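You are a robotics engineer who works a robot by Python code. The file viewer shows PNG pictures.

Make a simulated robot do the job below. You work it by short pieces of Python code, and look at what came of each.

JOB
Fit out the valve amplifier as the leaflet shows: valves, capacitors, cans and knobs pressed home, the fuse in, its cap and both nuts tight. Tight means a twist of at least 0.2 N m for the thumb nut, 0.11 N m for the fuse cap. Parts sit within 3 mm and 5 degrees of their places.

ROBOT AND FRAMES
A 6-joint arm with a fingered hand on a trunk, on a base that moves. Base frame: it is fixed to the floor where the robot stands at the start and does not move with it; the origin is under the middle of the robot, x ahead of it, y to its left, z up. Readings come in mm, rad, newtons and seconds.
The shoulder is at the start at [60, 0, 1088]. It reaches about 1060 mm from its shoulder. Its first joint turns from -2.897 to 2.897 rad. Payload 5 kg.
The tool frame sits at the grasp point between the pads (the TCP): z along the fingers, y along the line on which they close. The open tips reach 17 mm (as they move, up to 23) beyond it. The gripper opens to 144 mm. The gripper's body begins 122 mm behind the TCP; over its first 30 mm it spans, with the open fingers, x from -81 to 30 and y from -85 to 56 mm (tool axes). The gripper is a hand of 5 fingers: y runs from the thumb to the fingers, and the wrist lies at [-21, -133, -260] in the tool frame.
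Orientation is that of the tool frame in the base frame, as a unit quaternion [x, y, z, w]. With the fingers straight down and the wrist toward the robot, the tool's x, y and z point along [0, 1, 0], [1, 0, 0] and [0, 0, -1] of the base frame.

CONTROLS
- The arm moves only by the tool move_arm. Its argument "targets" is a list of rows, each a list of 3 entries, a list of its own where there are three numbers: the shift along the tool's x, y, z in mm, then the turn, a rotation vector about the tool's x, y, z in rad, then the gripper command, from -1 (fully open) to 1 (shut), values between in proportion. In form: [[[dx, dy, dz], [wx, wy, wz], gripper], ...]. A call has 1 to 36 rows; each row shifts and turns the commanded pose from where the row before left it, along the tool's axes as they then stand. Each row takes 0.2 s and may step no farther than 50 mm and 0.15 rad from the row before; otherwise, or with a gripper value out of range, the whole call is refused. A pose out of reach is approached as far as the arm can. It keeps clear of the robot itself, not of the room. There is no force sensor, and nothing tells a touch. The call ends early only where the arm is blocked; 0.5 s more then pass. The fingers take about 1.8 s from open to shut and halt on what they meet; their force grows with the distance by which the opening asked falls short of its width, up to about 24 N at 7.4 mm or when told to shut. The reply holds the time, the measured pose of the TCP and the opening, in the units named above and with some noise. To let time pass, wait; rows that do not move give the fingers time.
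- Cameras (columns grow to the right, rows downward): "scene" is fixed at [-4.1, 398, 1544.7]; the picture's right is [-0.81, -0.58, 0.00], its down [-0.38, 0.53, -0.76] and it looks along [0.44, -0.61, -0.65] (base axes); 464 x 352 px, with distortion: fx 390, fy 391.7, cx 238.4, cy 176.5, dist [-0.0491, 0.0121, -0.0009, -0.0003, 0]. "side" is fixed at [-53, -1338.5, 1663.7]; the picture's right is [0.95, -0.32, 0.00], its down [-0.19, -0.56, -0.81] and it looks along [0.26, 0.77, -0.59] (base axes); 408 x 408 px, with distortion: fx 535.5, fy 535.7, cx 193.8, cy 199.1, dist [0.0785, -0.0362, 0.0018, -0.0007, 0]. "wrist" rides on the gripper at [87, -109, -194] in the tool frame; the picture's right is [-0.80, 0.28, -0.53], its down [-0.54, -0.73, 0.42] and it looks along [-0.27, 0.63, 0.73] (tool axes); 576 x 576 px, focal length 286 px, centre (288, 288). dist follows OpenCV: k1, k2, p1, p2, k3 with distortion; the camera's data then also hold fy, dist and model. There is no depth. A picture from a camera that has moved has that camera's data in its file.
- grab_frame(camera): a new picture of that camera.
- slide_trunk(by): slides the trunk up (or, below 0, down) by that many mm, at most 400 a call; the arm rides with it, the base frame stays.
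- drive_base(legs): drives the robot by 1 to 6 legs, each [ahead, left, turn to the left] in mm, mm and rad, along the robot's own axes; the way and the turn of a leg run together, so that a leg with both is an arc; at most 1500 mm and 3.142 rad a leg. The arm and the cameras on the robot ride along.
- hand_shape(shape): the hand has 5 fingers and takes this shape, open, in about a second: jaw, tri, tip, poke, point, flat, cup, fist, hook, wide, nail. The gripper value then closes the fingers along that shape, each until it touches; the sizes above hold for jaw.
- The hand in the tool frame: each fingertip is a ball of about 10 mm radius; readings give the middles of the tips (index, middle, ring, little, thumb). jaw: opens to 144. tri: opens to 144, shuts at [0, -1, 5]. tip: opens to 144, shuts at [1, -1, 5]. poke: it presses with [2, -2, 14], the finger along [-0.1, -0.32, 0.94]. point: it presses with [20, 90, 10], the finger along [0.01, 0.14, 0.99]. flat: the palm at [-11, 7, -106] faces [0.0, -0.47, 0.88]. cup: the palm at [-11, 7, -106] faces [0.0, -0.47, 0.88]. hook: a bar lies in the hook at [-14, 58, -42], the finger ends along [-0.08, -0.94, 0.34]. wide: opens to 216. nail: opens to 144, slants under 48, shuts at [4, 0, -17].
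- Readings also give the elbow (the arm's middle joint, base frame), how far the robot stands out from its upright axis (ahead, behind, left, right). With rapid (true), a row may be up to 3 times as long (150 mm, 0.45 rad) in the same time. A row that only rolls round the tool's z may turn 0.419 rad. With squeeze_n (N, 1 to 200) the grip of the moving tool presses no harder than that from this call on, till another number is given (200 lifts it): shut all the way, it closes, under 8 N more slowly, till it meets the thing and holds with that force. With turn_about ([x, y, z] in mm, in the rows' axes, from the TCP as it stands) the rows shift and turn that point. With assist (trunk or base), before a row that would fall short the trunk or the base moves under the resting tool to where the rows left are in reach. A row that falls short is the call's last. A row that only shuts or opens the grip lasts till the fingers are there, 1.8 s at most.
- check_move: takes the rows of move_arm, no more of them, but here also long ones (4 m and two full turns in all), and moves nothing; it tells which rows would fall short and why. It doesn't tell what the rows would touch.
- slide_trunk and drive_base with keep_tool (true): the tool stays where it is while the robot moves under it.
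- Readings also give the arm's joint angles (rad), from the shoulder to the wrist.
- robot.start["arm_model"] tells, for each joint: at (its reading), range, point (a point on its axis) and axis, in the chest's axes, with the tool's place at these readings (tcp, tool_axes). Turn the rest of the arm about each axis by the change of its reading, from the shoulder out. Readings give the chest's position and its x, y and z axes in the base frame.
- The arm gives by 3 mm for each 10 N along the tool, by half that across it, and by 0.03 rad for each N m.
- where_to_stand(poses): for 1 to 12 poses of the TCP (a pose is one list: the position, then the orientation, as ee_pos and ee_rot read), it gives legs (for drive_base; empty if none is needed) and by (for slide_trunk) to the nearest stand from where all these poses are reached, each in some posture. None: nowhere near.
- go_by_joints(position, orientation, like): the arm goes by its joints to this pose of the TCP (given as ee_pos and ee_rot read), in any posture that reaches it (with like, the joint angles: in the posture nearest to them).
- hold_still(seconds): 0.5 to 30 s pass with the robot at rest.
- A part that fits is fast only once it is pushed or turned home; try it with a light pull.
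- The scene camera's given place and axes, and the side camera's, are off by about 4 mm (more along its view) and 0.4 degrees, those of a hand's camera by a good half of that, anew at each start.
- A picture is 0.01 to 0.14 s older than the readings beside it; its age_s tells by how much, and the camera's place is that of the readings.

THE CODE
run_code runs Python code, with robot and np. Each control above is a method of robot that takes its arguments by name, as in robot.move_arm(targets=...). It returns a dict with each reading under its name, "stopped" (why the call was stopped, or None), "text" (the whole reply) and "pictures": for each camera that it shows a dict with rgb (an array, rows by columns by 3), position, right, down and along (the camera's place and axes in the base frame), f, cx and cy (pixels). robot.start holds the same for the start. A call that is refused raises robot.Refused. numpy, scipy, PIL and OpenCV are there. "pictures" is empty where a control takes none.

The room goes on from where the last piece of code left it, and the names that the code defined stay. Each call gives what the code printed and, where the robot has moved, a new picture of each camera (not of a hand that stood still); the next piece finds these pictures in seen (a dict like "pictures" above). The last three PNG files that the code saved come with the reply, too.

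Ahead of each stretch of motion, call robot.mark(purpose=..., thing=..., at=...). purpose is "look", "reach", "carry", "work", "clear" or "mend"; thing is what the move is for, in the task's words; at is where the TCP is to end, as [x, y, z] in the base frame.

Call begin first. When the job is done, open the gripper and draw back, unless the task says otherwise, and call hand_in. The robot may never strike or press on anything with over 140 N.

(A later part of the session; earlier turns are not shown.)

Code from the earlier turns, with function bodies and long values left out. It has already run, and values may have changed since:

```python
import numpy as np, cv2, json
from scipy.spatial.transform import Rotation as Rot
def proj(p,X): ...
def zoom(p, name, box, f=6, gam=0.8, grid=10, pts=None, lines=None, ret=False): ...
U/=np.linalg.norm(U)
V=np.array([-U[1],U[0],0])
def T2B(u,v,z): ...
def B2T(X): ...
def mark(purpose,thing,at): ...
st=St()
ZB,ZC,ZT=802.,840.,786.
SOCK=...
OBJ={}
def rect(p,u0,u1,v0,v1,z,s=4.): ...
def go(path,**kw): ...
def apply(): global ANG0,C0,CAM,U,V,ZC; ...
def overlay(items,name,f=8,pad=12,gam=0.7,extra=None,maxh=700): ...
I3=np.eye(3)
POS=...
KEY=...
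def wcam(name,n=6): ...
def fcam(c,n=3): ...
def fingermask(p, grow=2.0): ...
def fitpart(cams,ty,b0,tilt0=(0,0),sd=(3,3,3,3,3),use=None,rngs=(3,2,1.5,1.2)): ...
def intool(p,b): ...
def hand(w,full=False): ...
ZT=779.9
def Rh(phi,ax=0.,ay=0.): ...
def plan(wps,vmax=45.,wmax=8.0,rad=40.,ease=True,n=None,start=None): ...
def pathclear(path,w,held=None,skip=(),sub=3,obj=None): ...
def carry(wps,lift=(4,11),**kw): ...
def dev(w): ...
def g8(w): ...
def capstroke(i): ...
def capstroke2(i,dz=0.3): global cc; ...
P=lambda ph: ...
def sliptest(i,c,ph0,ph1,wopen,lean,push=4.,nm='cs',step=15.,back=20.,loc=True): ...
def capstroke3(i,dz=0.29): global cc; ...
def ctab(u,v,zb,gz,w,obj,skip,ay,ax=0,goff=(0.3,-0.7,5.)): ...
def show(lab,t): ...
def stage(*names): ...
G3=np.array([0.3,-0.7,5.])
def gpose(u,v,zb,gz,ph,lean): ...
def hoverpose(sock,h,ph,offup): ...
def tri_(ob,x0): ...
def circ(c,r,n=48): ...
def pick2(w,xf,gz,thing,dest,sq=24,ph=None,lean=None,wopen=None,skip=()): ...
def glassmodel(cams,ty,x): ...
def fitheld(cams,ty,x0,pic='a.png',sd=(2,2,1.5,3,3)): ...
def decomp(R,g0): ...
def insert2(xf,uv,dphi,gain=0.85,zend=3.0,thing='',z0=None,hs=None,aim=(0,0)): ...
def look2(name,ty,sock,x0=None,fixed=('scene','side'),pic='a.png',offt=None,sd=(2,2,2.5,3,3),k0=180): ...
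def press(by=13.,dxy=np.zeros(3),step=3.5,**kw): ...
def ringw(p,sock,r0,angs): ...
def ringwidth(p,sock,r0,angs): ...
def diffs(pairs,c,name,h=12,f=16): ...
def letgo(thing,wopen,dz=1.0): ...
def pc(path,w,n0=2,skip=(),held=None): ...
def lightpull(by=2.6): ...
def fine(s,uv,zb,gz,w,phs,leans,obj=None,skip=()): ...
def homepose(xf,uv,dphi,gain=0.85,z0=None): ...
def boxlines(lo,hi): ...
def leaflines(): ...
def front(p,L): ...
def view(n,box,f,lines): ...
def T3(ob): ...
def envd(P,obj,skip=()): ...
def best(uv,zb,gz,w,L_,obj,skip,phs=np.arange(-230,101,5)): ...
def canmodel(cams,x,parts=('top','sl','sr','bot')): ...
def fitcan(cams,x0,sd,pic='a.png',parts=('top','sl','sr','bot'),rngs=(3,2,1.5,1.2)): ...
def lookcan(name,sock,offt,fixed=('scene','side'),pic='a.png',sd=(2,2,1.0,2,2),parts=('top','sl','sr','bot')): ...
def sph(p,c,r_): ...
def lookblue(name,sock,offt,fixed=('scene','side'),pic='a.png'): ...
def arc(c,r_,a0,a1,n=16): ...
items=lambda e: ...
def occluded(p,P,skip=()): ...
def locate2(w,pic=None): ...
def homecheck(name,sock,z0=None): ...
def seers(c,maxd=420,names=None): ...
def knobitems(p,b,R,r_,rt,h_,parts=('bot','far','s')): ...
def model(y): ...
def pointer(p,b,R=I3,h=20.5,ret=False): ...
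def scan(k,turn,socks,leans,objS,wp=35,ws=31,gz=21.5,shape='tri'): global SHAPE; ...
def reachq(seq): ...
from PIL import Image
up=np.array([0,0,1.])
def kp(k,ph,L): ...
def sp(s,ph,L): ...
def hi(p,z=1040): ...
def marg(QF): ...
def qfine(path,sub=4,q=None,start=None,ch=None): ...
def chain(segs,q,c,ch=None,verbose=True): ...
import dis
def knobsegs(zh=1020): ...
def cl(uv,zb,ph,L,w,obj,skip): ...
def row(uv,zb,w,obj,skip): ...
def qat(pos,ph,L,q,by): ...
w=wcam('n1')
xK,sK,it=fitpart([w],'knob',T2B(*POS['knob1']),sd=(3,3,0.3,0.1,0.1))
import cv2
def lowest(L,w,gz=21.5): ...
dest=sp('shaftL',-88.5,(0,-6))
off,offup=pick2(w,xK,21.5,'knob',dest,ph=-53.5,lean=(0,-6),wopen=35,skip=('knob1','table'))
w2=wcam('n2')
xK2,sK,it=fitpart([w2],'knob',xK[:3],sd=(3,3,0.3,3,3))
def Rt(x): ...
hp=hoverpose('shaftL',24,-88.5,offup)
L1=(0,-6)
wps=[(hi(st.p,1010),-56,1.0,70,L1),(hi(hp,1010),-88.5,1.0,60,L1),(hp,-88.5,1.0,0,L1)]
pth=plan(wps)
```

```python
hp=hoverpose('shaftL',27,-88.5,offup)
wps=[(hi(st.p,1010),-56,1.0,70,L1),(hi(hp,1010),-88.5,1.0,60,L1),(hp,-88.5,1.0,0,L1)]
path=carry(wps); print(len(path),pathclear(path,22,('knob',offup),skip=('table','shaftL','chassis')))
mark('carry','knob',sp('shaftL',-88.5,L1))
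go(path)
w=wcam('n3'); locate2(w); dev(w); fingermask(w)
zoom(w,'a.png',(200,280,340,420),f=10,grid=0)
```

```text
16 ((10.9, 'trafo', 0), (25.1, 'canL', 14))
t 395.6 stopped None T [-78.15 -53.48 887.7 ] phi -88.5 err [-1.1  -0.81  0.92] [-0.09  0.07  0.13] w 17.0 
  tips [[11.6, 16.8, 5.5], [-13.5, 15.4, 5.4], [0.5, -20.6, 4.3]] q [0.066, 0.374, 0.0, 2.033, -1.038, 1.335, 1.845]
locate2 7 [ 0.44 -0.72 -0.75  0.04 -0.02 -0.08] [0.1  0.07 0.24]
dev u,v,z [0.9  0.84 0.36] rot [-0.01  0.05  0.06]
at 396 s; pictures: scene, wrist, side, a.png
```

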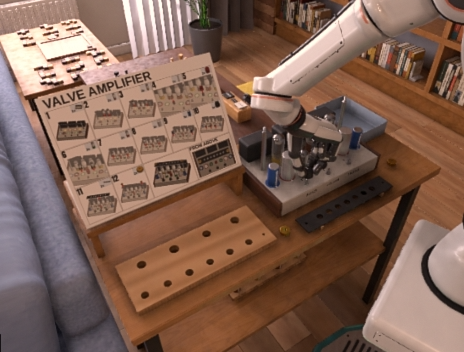

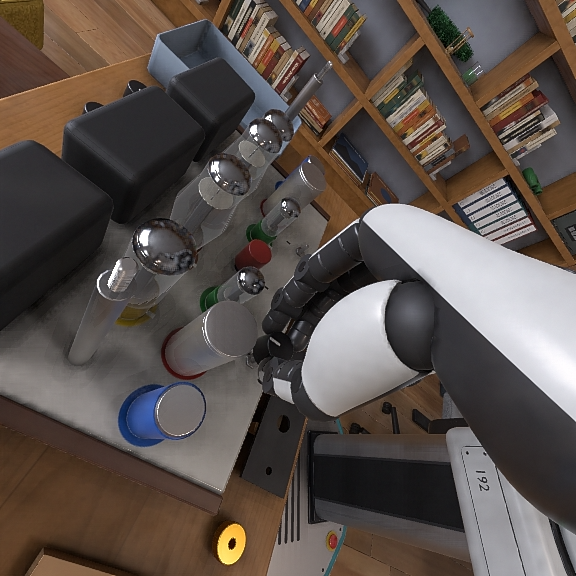

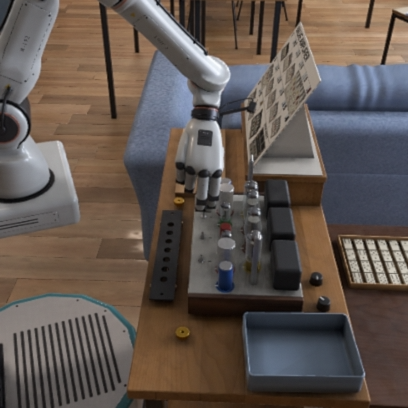

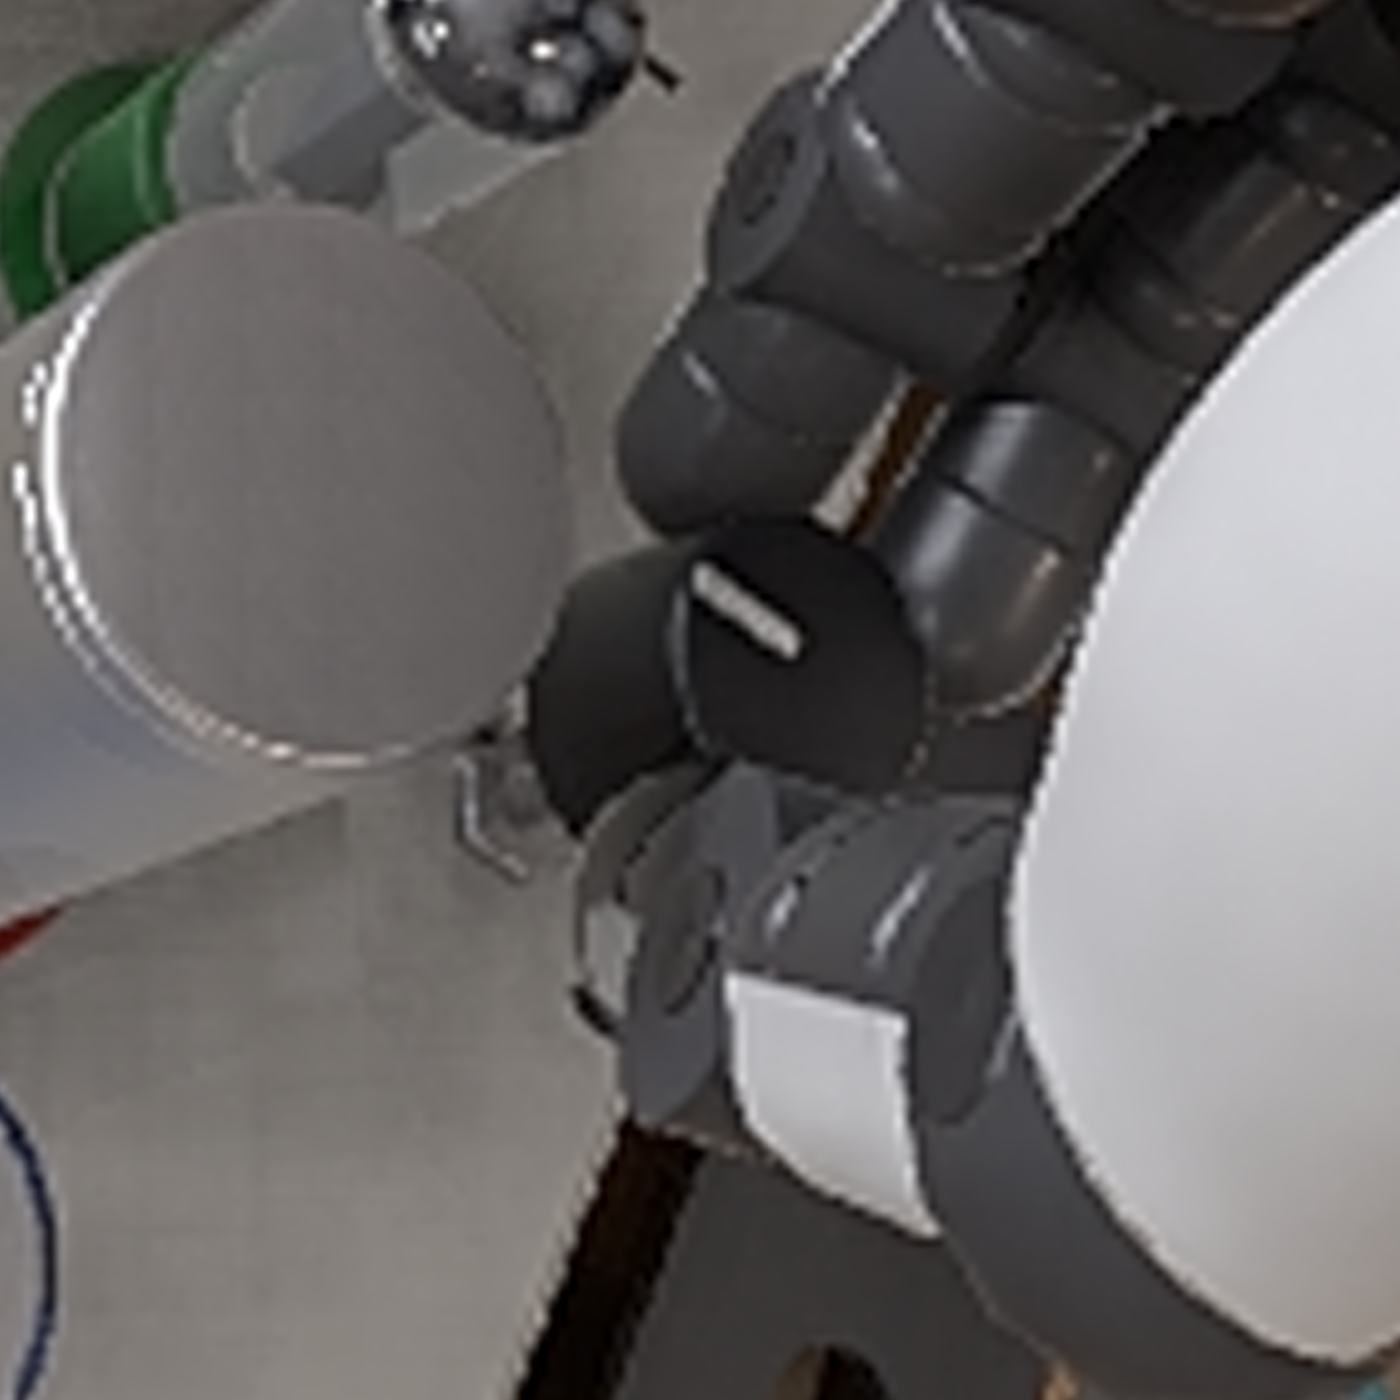

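```python
Sx=fcam('scene',8); Dx=fcam('side',8)
t,R=w['tool']
b0=t+R@np.array([1.77,0.49,21.62])
print('pred',B2T(b0))
xK3,sK,it=fitpart([w],'knob',b0,sd=(2,2,1.0,5,5))
print(B2T(xK3[:3]),xK3[3:],sK,intool(w,xK3[:3]))
print(pointer(w,xK3[:3],Rt(xK3),h=21.7))
overlay(it,'a.png',f=14,pad=10)
def knoblines(x):
    b=x[:3]; R=Rt(x)
    cs=lambda r,z:(np.c_[r*np.cos(np.linspace(0,2*np.pi,40)),r*np.sin(np.linspace(0,2*np.pi,40)),np.full(40,z)])@R.T+b
    return [cs(14.77,0),cs(12.75,20.2)]
def shaftlines(s):
    c=T2B(*SOCK[s],ZC)
    cs=lambda r,z:(np.c_[r*np.cos(np.linspace(0,2*np.pi,40)),r*np.sin(np.linspace(0,2*np.pi,40)),np.full(40,z)])+c
    return [cs(7,0),cs(3,18)]
ims=[]
for p in (Sx,Dx):
    c=proj(p,b0+up*5)[0]; box=(int(c[0])-22,int(c[1])-22,int(c[0])+22,int(c[1])+22)
    ims.append(np.vstack([zoom(p,None,box,f=16,gam=0.6,grid=0,ret=True),zoom(p,None,box,f=16,gam=0.6,grid=0,lines=knoblines(xK3)+shaftlines('shaftL'),ret=True)]))
Image.fromarray(np.hstack(ims)).save('b.png')
```

```text
pred [-77.89 -52.41 865.45]
[-77.28 -53.37 865.42] [0.55 4.78] [0.61 0.5  0.94 2.99 2.94] [ 0.81  1.08 21.75]
(np.float64(-3.5153729974221335), np.float64(-2.4916474156149206))
Traceback (most recent call last):
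  File "code209", line 21, in <module>
    ims.append(np.vstack([zoom(p,None,box,f=16,gam=0.6,grid=0,ret=True),zoom(p,None,box,f=16,gam=0.6,grid=0,lines=knoblines(xK3)+shaftlines('shaftL'),ret=True)]))
                                                                        ~~~~^^^^^^^^^^^^^^^^^^^^^^^^^^^^^^^^^^^^^^^^^^^^^^^^^^^^^^^^^^^^^^^^^^^^^^^^^^^^^^^^^^^
  File "code3", line 48, in zoom
    q=np.round((np.clip(np.array(L),-2000,2000)-[x0,y0])*f*16).astype(np.int32)
                ~~~~~~~~~~~~~~~~~~~~~~~~~~~~~~~^~~~~~~~
ValueError: operands could not be broadcast together with shapes (40,3) (2,)
at 396 s; pictures: a.png
```

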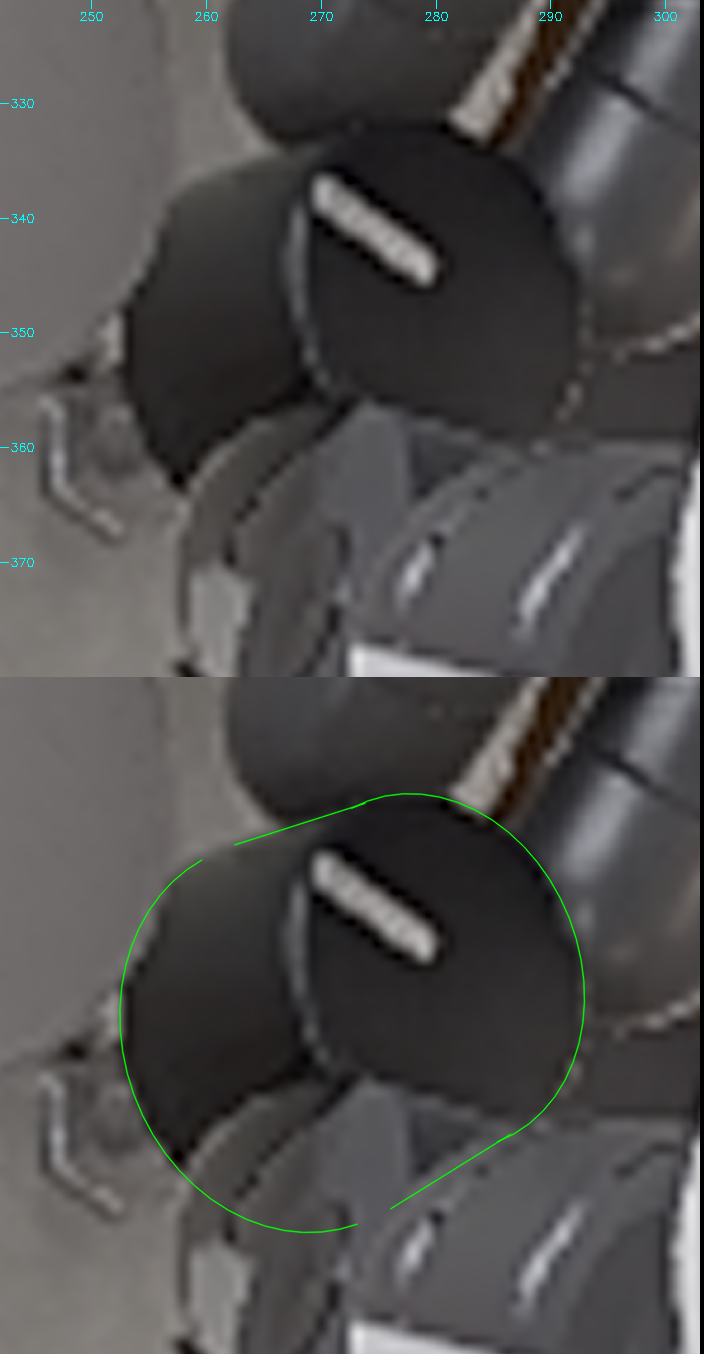

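```python
from scipy.ndimage import map_coordinates
def ptrpix(p,box=(264,330,286,351)):
    g=p['rgb'].astype(float).mean(2)[box[1]:box[3],box[0]:box[2]]
    thr=0.5*(np.percentile(g,30)+np.sort(g.ravel())[-8])
    from scipy.ndimage import label
    lab,n=label(g>thr); k=np.argmax(np.bincount(lab.ravel())[1:])+1
    from scipy.ndimage import binary_dilation
    m=binary_dilation(lab==k); wgt=np.clip(g-thr*0.7,0,None)*m
    Y,Xx=np.mgrid[box[1]:box[3],box[0]:box[2]]
    # only inner part
    c=np.array([(wgt*Xx).sum(),(wgt*Y).sum()])/wgt.sum()
    C=np.cov(np.c_[Xx.ravel(),Y.ravel()].T,aweights=wgt.ravel()+1e-12)
    e,vv=np.linalg.eigh(C); return c.round(2),round(np.degrees(np.arctan2(vv[1,1],vv[0,1]))%180,1)
print(ptrpix(CAM['n2']),ptrpix(CAM['n3']))
def leftedge(p,ys,x0=247,x1=260):
    g=p['rgb'].astype(float).mean(2); out=[]
    for y in ys:
        xs=np.arange(x0,x1,0.05); pr=map_coordinates(g,[np.full_like(xs,y),xs],order=3)
        d=np.diff(pr); out.append(xs[np.argmin(d)])
    return np.round(out,2)
ys=[338,340,342,350,352,356,358,360,362]
print(leftedge(CAM['n2'],ys,250,262)); print(leftedge(CAM['n3'],ys,250,262))
x2u,s2,it=fitpart([CAM['n2']],'knob',xK2[:3],sd=(3,3,0.3,0.05,0.05)); print('upright fit at pick',B2T(x2u[:3]),intool(CAM['n2'],x2u[:3]),pointer(CAM['n2'],x2u[:3],I3,h=21.7))
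ims=[]
for p in (Sx,Dx):
    c=proj(p,b0+up*5)[0]; box=(int(c[0])-22,int(c[1])-22,int(c[0])+22,int(c[1])+22)
    ims.append(np.vstack([zoom(p,None,box,f=16,gam=0.6,grid=0,ret=True),zoom(p,None,box,f=16,gam=0.6,grid=0,lines=[proj(p,L) for L in knoblines(np.r_[b0,0,0])+shaftlines('shaftL')],ret=True)]))
Image.fromarray(np.hstack(ims)).save('b.png')
```

```text
(array([274.11, 340.5 ]), np.float64(35.1)) (array([274.77, 341.21]), np.float64(36.7))
[256.6  254.8  253.6  252.4  252.4  253.15 253.5  254.5  255.5 ]
[257.45 256.4  255.5  252.5  252.5  253.1  253.6  254.5  256.3 ]
upright fit at pick [ -6.94 221.74 779.89] [ 1.67  0.76 21.65] (np.float64(32.265945052997154), np.float64(32.83534879868438))
at 396 s; pictures: b.png
```

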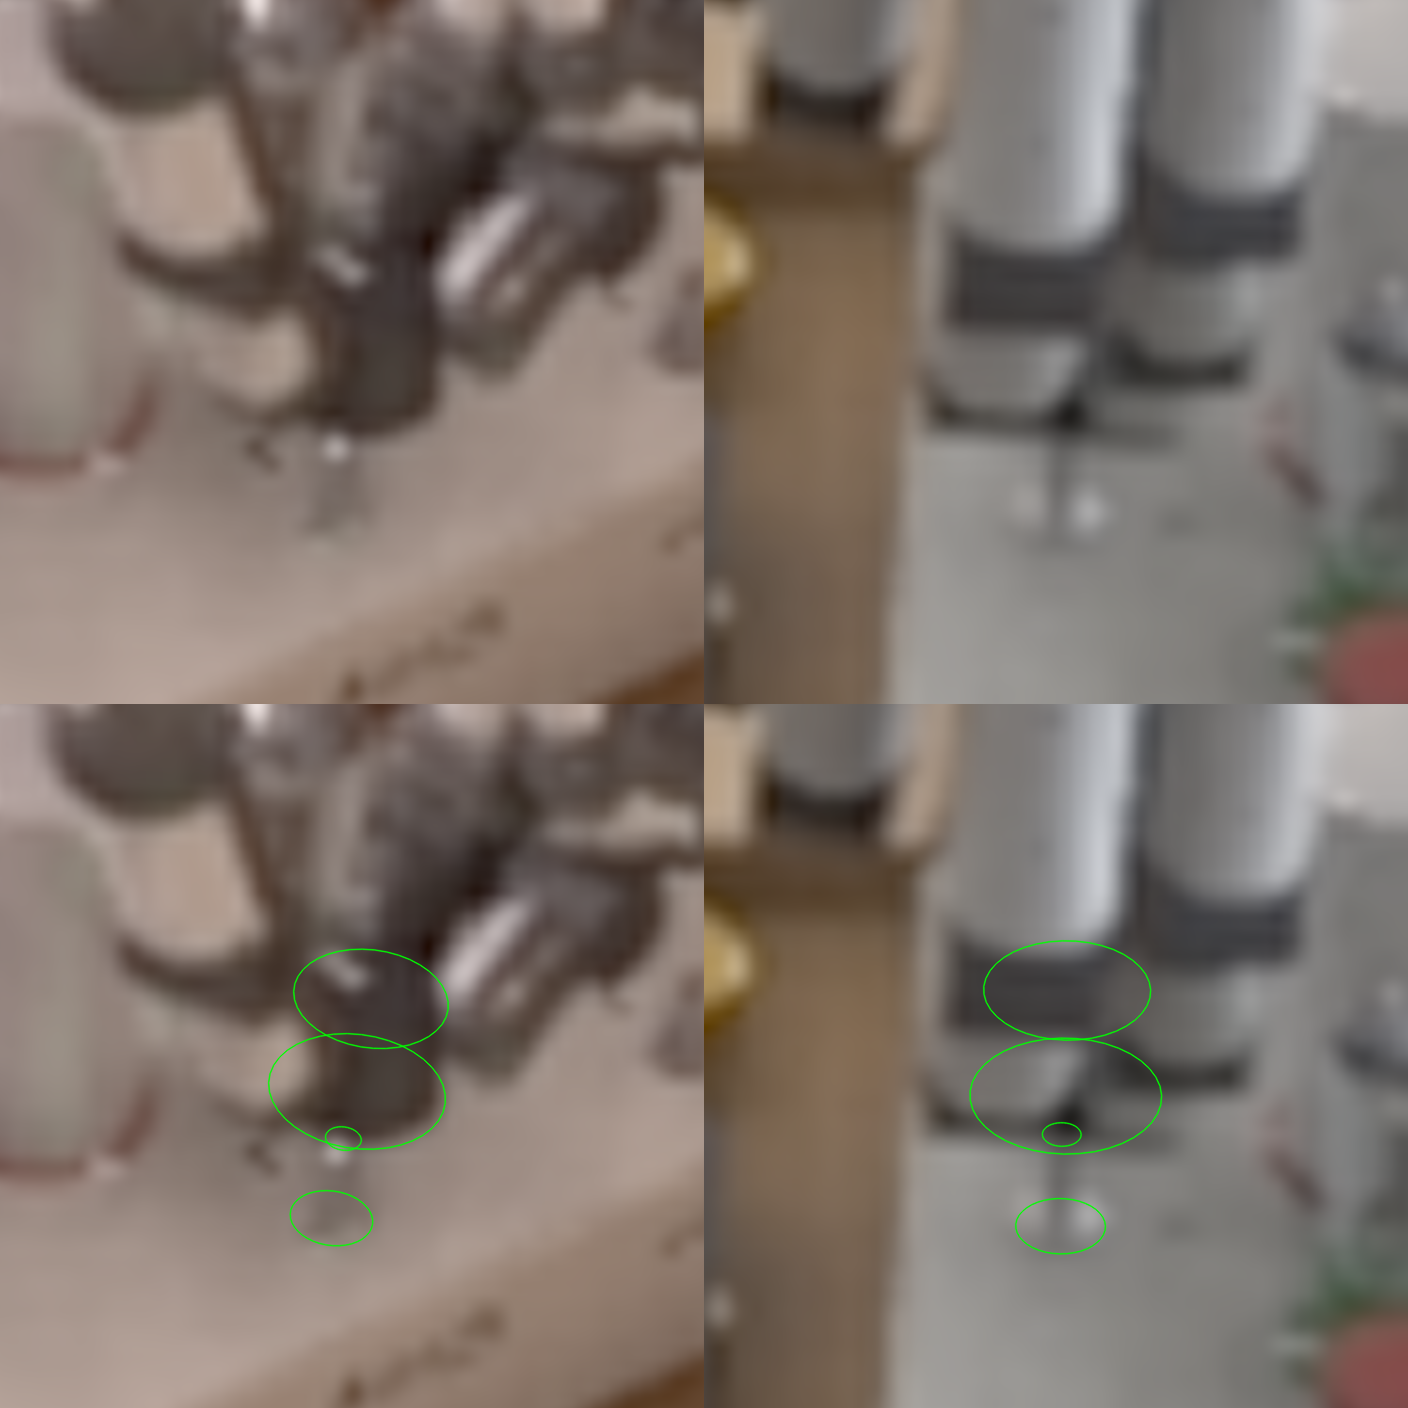

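```python
def hexlines(s,rh=7.0,zt=3.0,a0=0):
    c=T2B(*SOCK[s],ZC)
    a=np.radians(np.arange(0,361,60)+a0)
    return [c+rh*(np.outer(np.cos(a),U)+np.outer(np.sin(a),V))+up*z for z in (0,zt)]+[circ(c+up*18,3)]
for s in ['shaftL','shaftM','shaftR']:
    c=T2B(*SOCK[s],ZC+8)
    print(s,seers(c,300))
```

```text
shaftL [('g', 234), ('h', 223), ('i', 222), ('j', 221), ('k', 223), ('l', 218), ('m', 217), ('o', 205), ('p', 196), ('q', 190), ('s', 245), ('x', 238), ('y', 228), ('z', 223), ('f5', 247), ('f6', 232), ('f7', 234), ('c2', 218), ('c3', 201), ('c4', 243), ('c5_0', 241), ('c5_1', 242), ('cs4', 241), ('cs5', 240), ('cs5b', 240), ('cs6', 240), ('cs7', 240), ('cs8', 240), ('cs9', 239), ('cs10', 240), ('cs11', 239), ('cs11b', 239), ('cs11o', 239), ('cs12', 240), ('cs13', 240), ('cs14', 240), ('cs15', 239), ('cs16', 240), ('cs17', 239), ('cs18', 238), ('cs23a', 192), ('g4', 190), ('g5', 179), ('g7p', 175), ('g7t', 175), ('g7u', 176), ('k2', 295), ('k3', 247), ('k4', 237), ('k5', 236), ('k6', 238), ('n3', 259)]
shaftM [('g', 264), ('h', 255), ('i', 254), ('j', 253), ('k', 255), ('l', 250), ('m', 249), ('o', 239), ('p', 231), ('q', 225), ('s', 236), ('t', 223), ('u', 217), ('x', 264), ('y', 254), ('z', 249), ('f7', 284), ('g4', 237), ('g5', 228), ('g6', 224), ('g7', 222), ('g7p', 224), ('g7q', 224), ('g7r', 224), ('g7s', 221), ('g7t', 224), ('g7u', 225), ('r7', 209), ('r8', 197), ('r9', 190), ('r10', 185), ('r11', 187), ('r12', 187), ('k2', 259), ('k3', 208), ('k4', 199), ('k5', 198), ('k6', 200), ('k8', 262), ('k9', 215), ('k10', 203), ('k11', 202), ('k12', 204), ('b2', 172), ('b3', 165), ('b4', 160), ('b5', 162)]
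shaftR [('g', 293), ('h', 287), ('i', 286), ('j', 285), ('k', 287), ('l', 282), ('m', 281), ('o', 273), ('p', 266), ('q', 260), ('s', 227), ('t', 217), ('u', 210), ('x', 290), ('y', 280), ('z', 274), ('r7', 259), ('r8', 248), ('r9', 242), ('r10', 238), ('r11', 239), ('r12', 239), ('k9', 267), ('k10', 256), ('k11', 255), ('k12', 257), ('b2', 217), ('b3', 208), ('b4', 202), ('b5', 204)]
at 396 s; pictures: none, as the robot has not moved
```

```python
def tile(p,c,lines,half=16,size=330,gam=0.8):
    px=proj(p,c)[0]; d=np.linalg.norm(np.array(p['position'])-c); hp_=half*p['f']/d
    hp_=int(np.ceil(hp_)); x0,y0=int(round(px[0]))-hp_,int(round(px[1]))-hp_
    f=size/(2*hp_)
    f=int(np.ceil(f))
    a=zoom(p,None,(x0,y0,x0+2*hp_,y0+2*hp_),f=f,gam=gam,grid=0,ret=True)
    b=zoom(p,None,(x0,y0,x0+2*hp_,y0+2*hp_),f=f,gam=gam,grid=0,lines=[proj(p,L) for L in lines],ret=True)
    return np.vstack([cv2.resize(a,(size,size),interpolation=cv2.INTER_AREA),cv2.resize(b,(size,size),interpolation=cv2.INTER_AREA)])
def shl(s,uv=None,zt=18):
    c=T2B(*(uv or SOCK[s]),ZC); return [circ(c+up*zt,3),circ(c+up*3,6.5),np.array([c,c+up*zt])]
rows=[]
for s,names in [('shaftL',['g5','g7p','q','c3','k5','cs23a']),('shaftM',['b4','r10','k5','u','k11','g7'])]:
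    rows.append(np.hstack([tile(CAM[n],T2B(*SOCK[s],ZC+9),shl(s)) for n in names]))
Image.fromarray(np.vstack(rows)).save('a.png')
```

```text
at 396 s; pictures: a.png
```

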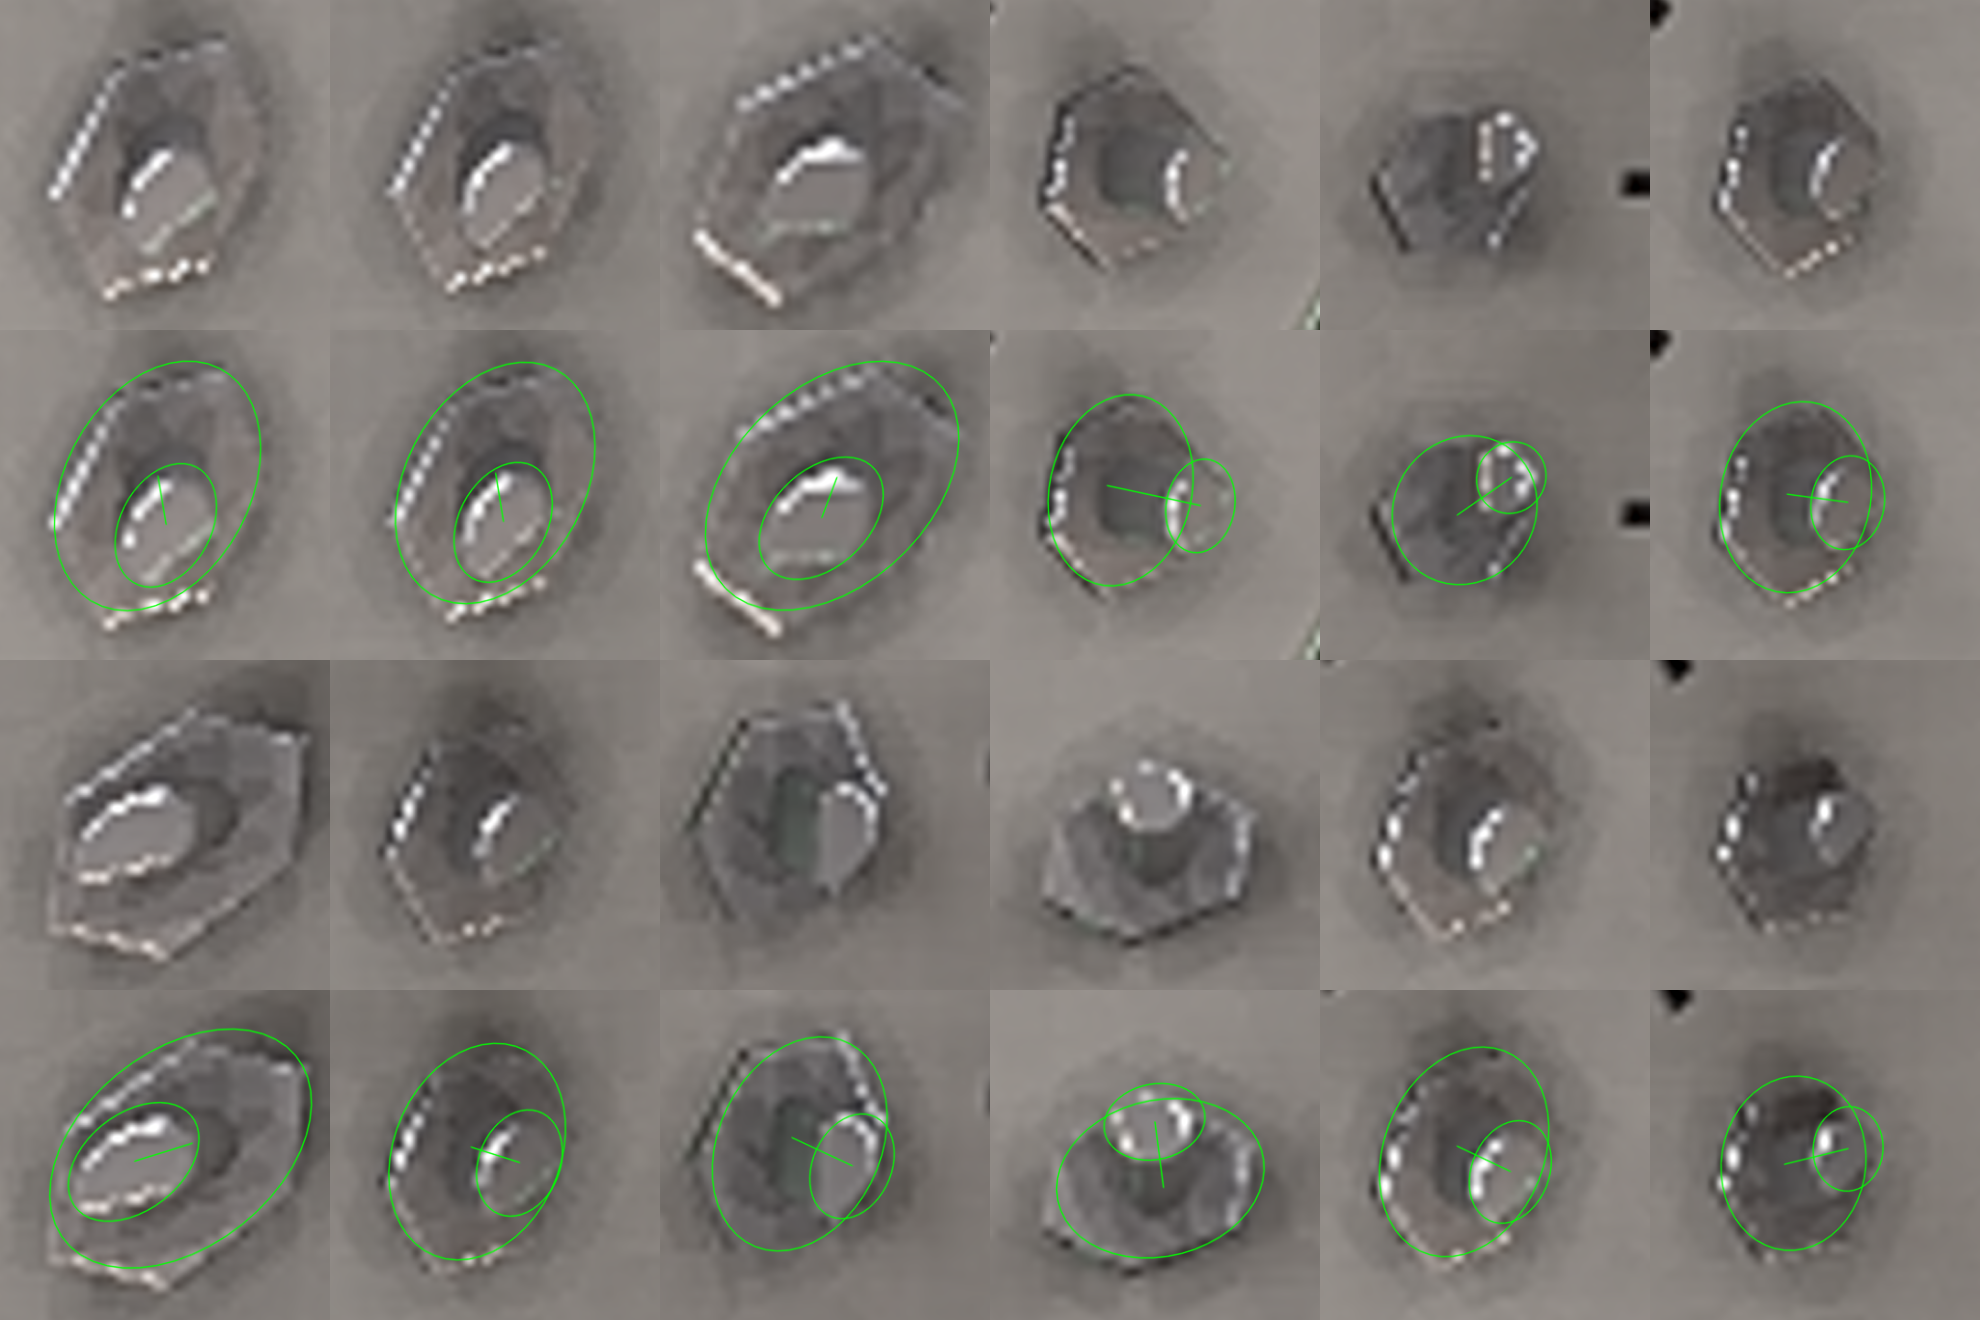

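```python
t,R=w['tool']
offm=np.array([1.65,0.45,21.65])
bK=t+R@offm
# tilt of the knob = tool tilt now relative to tool tilt at the pick
R2=CAM['n2']['tool'][1]
axis=R@(R2.T@up); print('axis',axis, B2T(bK))
xk=np.r_[bK,np.degrees(-axis[1]),np.degrees(axis[0])]
print(xk)
cams=[w]
insert2(xk,SOCK['shaftL'],2.0,thing='knob',z0=ZC+2.5,zend=9.5,hs=[18,15,13,11])
w=wcam('n4'); locate2(w); dev(w)
t,R=w['tool']; print('bottom by hand',B2T(t+R@offm)-[0,0,ZC], ptrpix(w), leftedge(w,[350,352,356,358,360],250,262))
zoom(w,'a.png',(220,300,320,400),f=12,grid=0)
```

```text
axis [0. 0. 1.] [-77.93 -52.54 865.44]
[ 307.1  -346.25  865.44   -0.11    0.15]
new phi, lean [-86.5    0.13  -5.91]
t 396.6 stopped None T [-80.19 -52.67 874.7 ] phi -86.5 err [ 0.18 -1.28  1.58] [0.02 0.14 0.21] w 17.0 
  tips [[11.6, 16.8, 5.5], [-13.5, 15.4, 5.4], [0.5, -20.6, 4.3]] q [0.059, 0.387, 0.0, 2.053, -1.045, 1.283, 1.869]
locate2 8 [ 0.5  -0.4  -0.38  0.02 -0.04 -0.01] [0.08 0.06 0.24]
dev u,v,z [0.3  1.39 1.72] rot [0.07 0.08 0.24]
bottom by hand [-80.59 -52.51  14.86] (array([275.16, 341.33]), np.float64(37.8)) [252.45 252.5  253.35 253.5  254.75]
at 397 s; pictures: scene, wrist, side, a.png
```

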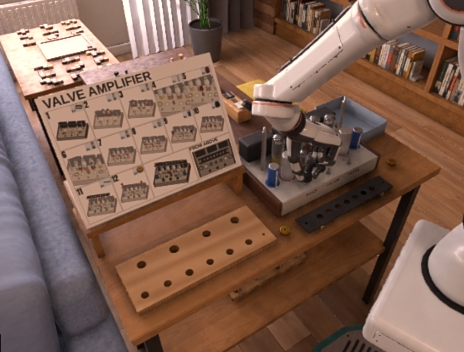

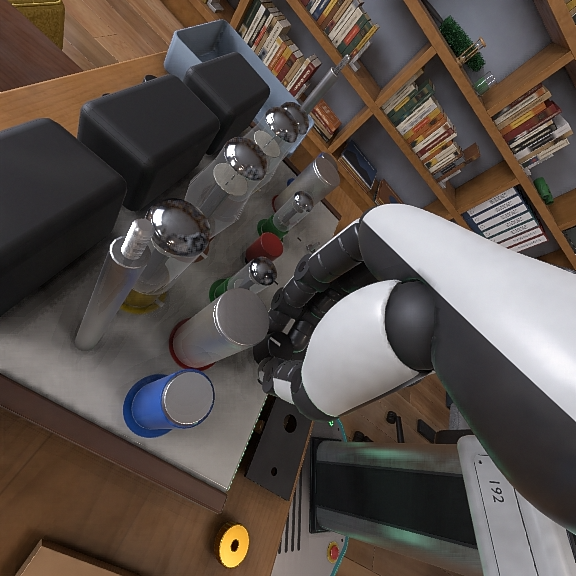

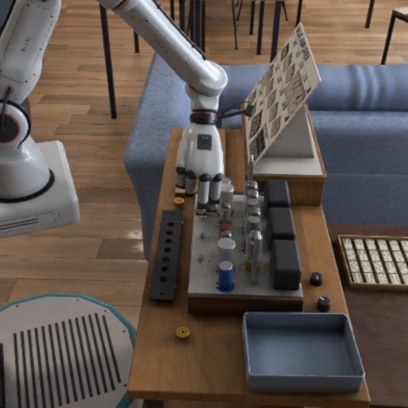

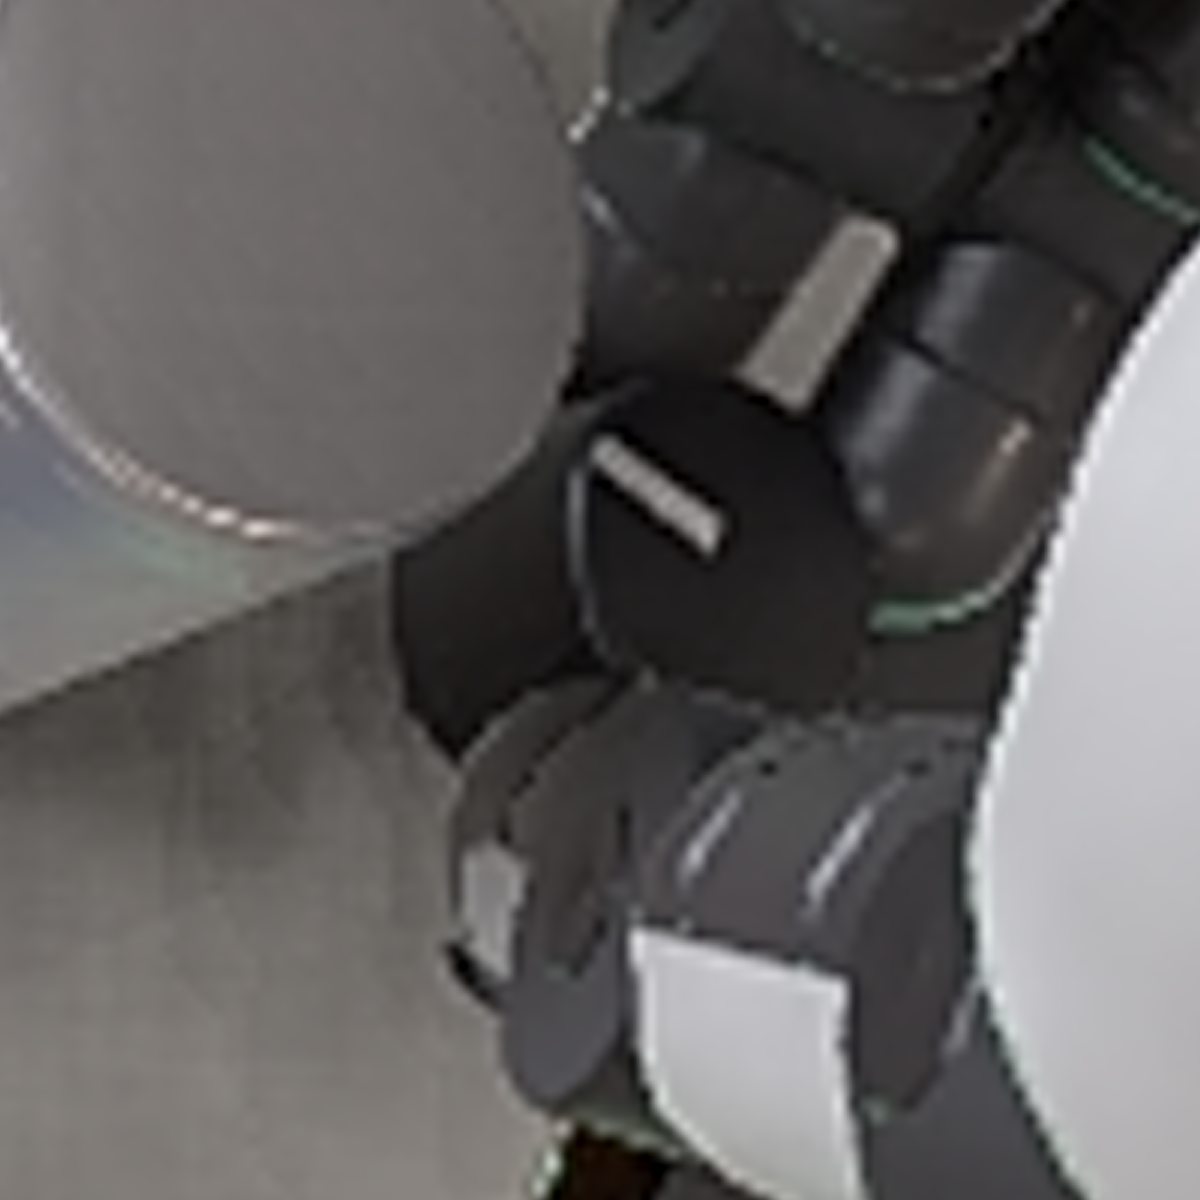

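```python
def strip(names,uv,zs,half=6,s=22,gam=1.0,rr=3):
    rows=[]
    for z in zs:
        ims=[]
        for n in names:
            im=rect(CAM[n],uv[0]-half,uv[0]+half,uv[1]-half,uv[1]+half,z,s=s)
            im=np.clip(im,0,255).astype(np.uint8).copy(); k=im.shape[0]
            cv2.circle(im,(k//2,k//2),int(rr*s),(0,255,0),1); cv2.putText(im,'%s %.0f'%(n,z-ZC),(3,14),0,0.5,(255,255,0),1)
            ims.append(im)
        rows.append(np.hstack(ims))
    return np.vstack(rows)
Image.fromarray(strip(['g5','q','c3','k5','cs23a','f6','k3'],SOCK['shaftL'],[ZC+z for z in (13,15,17,19)])).save('a.png')
```

```text
at 397 s; pictures: a.png
```

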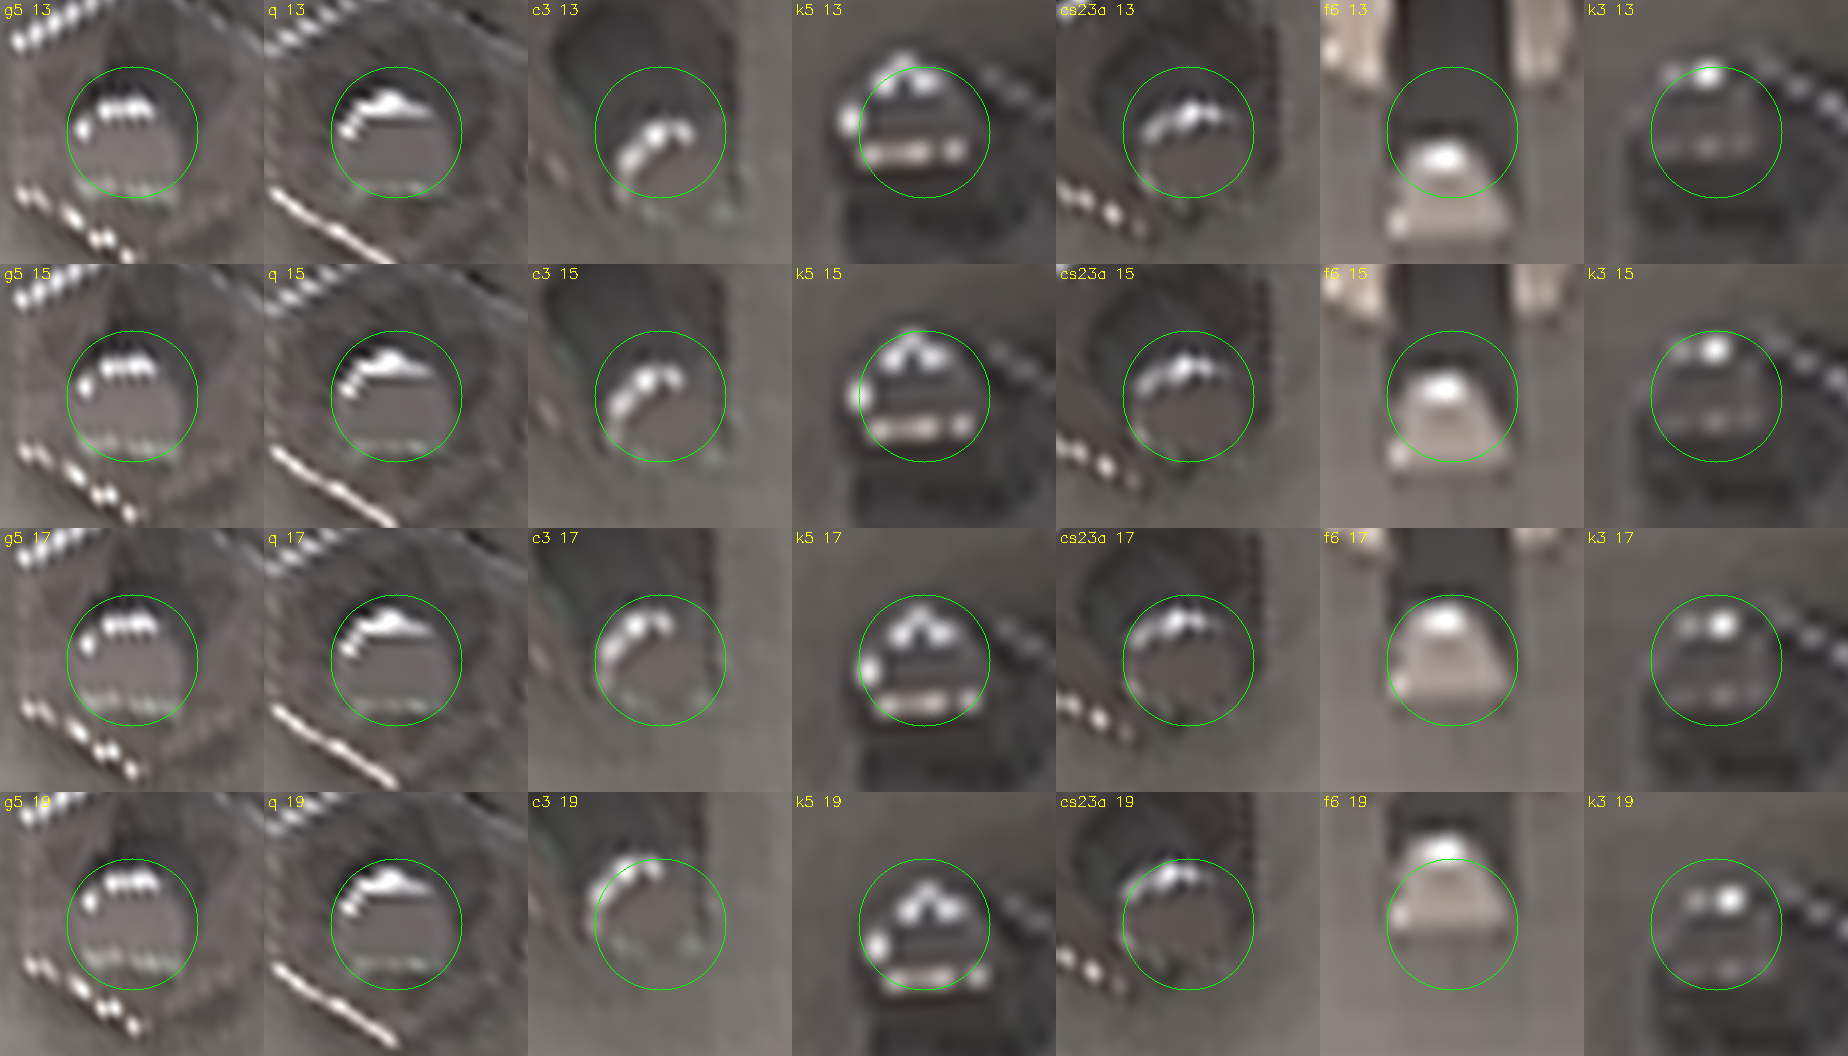

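```python
mark('work','knob',st.p-up*11)
go([np.r_[st.p-up*d,st.phi,1.0,st.lean] for d in (2,4,6)])
w=wcam('n5'); locate2(w); dev(w)
t,R=w['tool']; print('cmd bottom',st.p[2]-st.zhome+2.5,'bottom by hand',B2T(t+R@offm)-[0,0,ZC], ptrpix(w), leftedge(w,[350,352,356,358,360],250,262))
zoom(w,'a.png',(220,300,320,400),f=12,grid=0)
```

```text
t 397.4 stopped None T [-81.86 -51.39 873.  ] phi -86.5 err [ 1.98 -0.18  5.88] [0.   0.02 0.21] w 17.7 
  tips [[11.6, 16.8, 5.5], [-13.5, 15.4, 5.4], [0.5, -20.6, 4.3]] q [0.059, 0.391, 0.0, 2.049, -1.045, 1.281, 1.871]
locate2 7 [-0.25 -0.87  0.37  0.03 -0.06  0.  ] [0.08 0.06 0.24]
dev u,v,z [0.25 1.84 7.01] rot [ 0.   -0.04  0.22]
cmd bottom 7.5 bottom by hand [-80.64 -52.01  14.15] (array([275.22, 341.14]), np.float64(36.3)) [252.75 252.85 253.5  254.55 255.55]
at 397 s; pictures: scene, wrist, side, a.png
```

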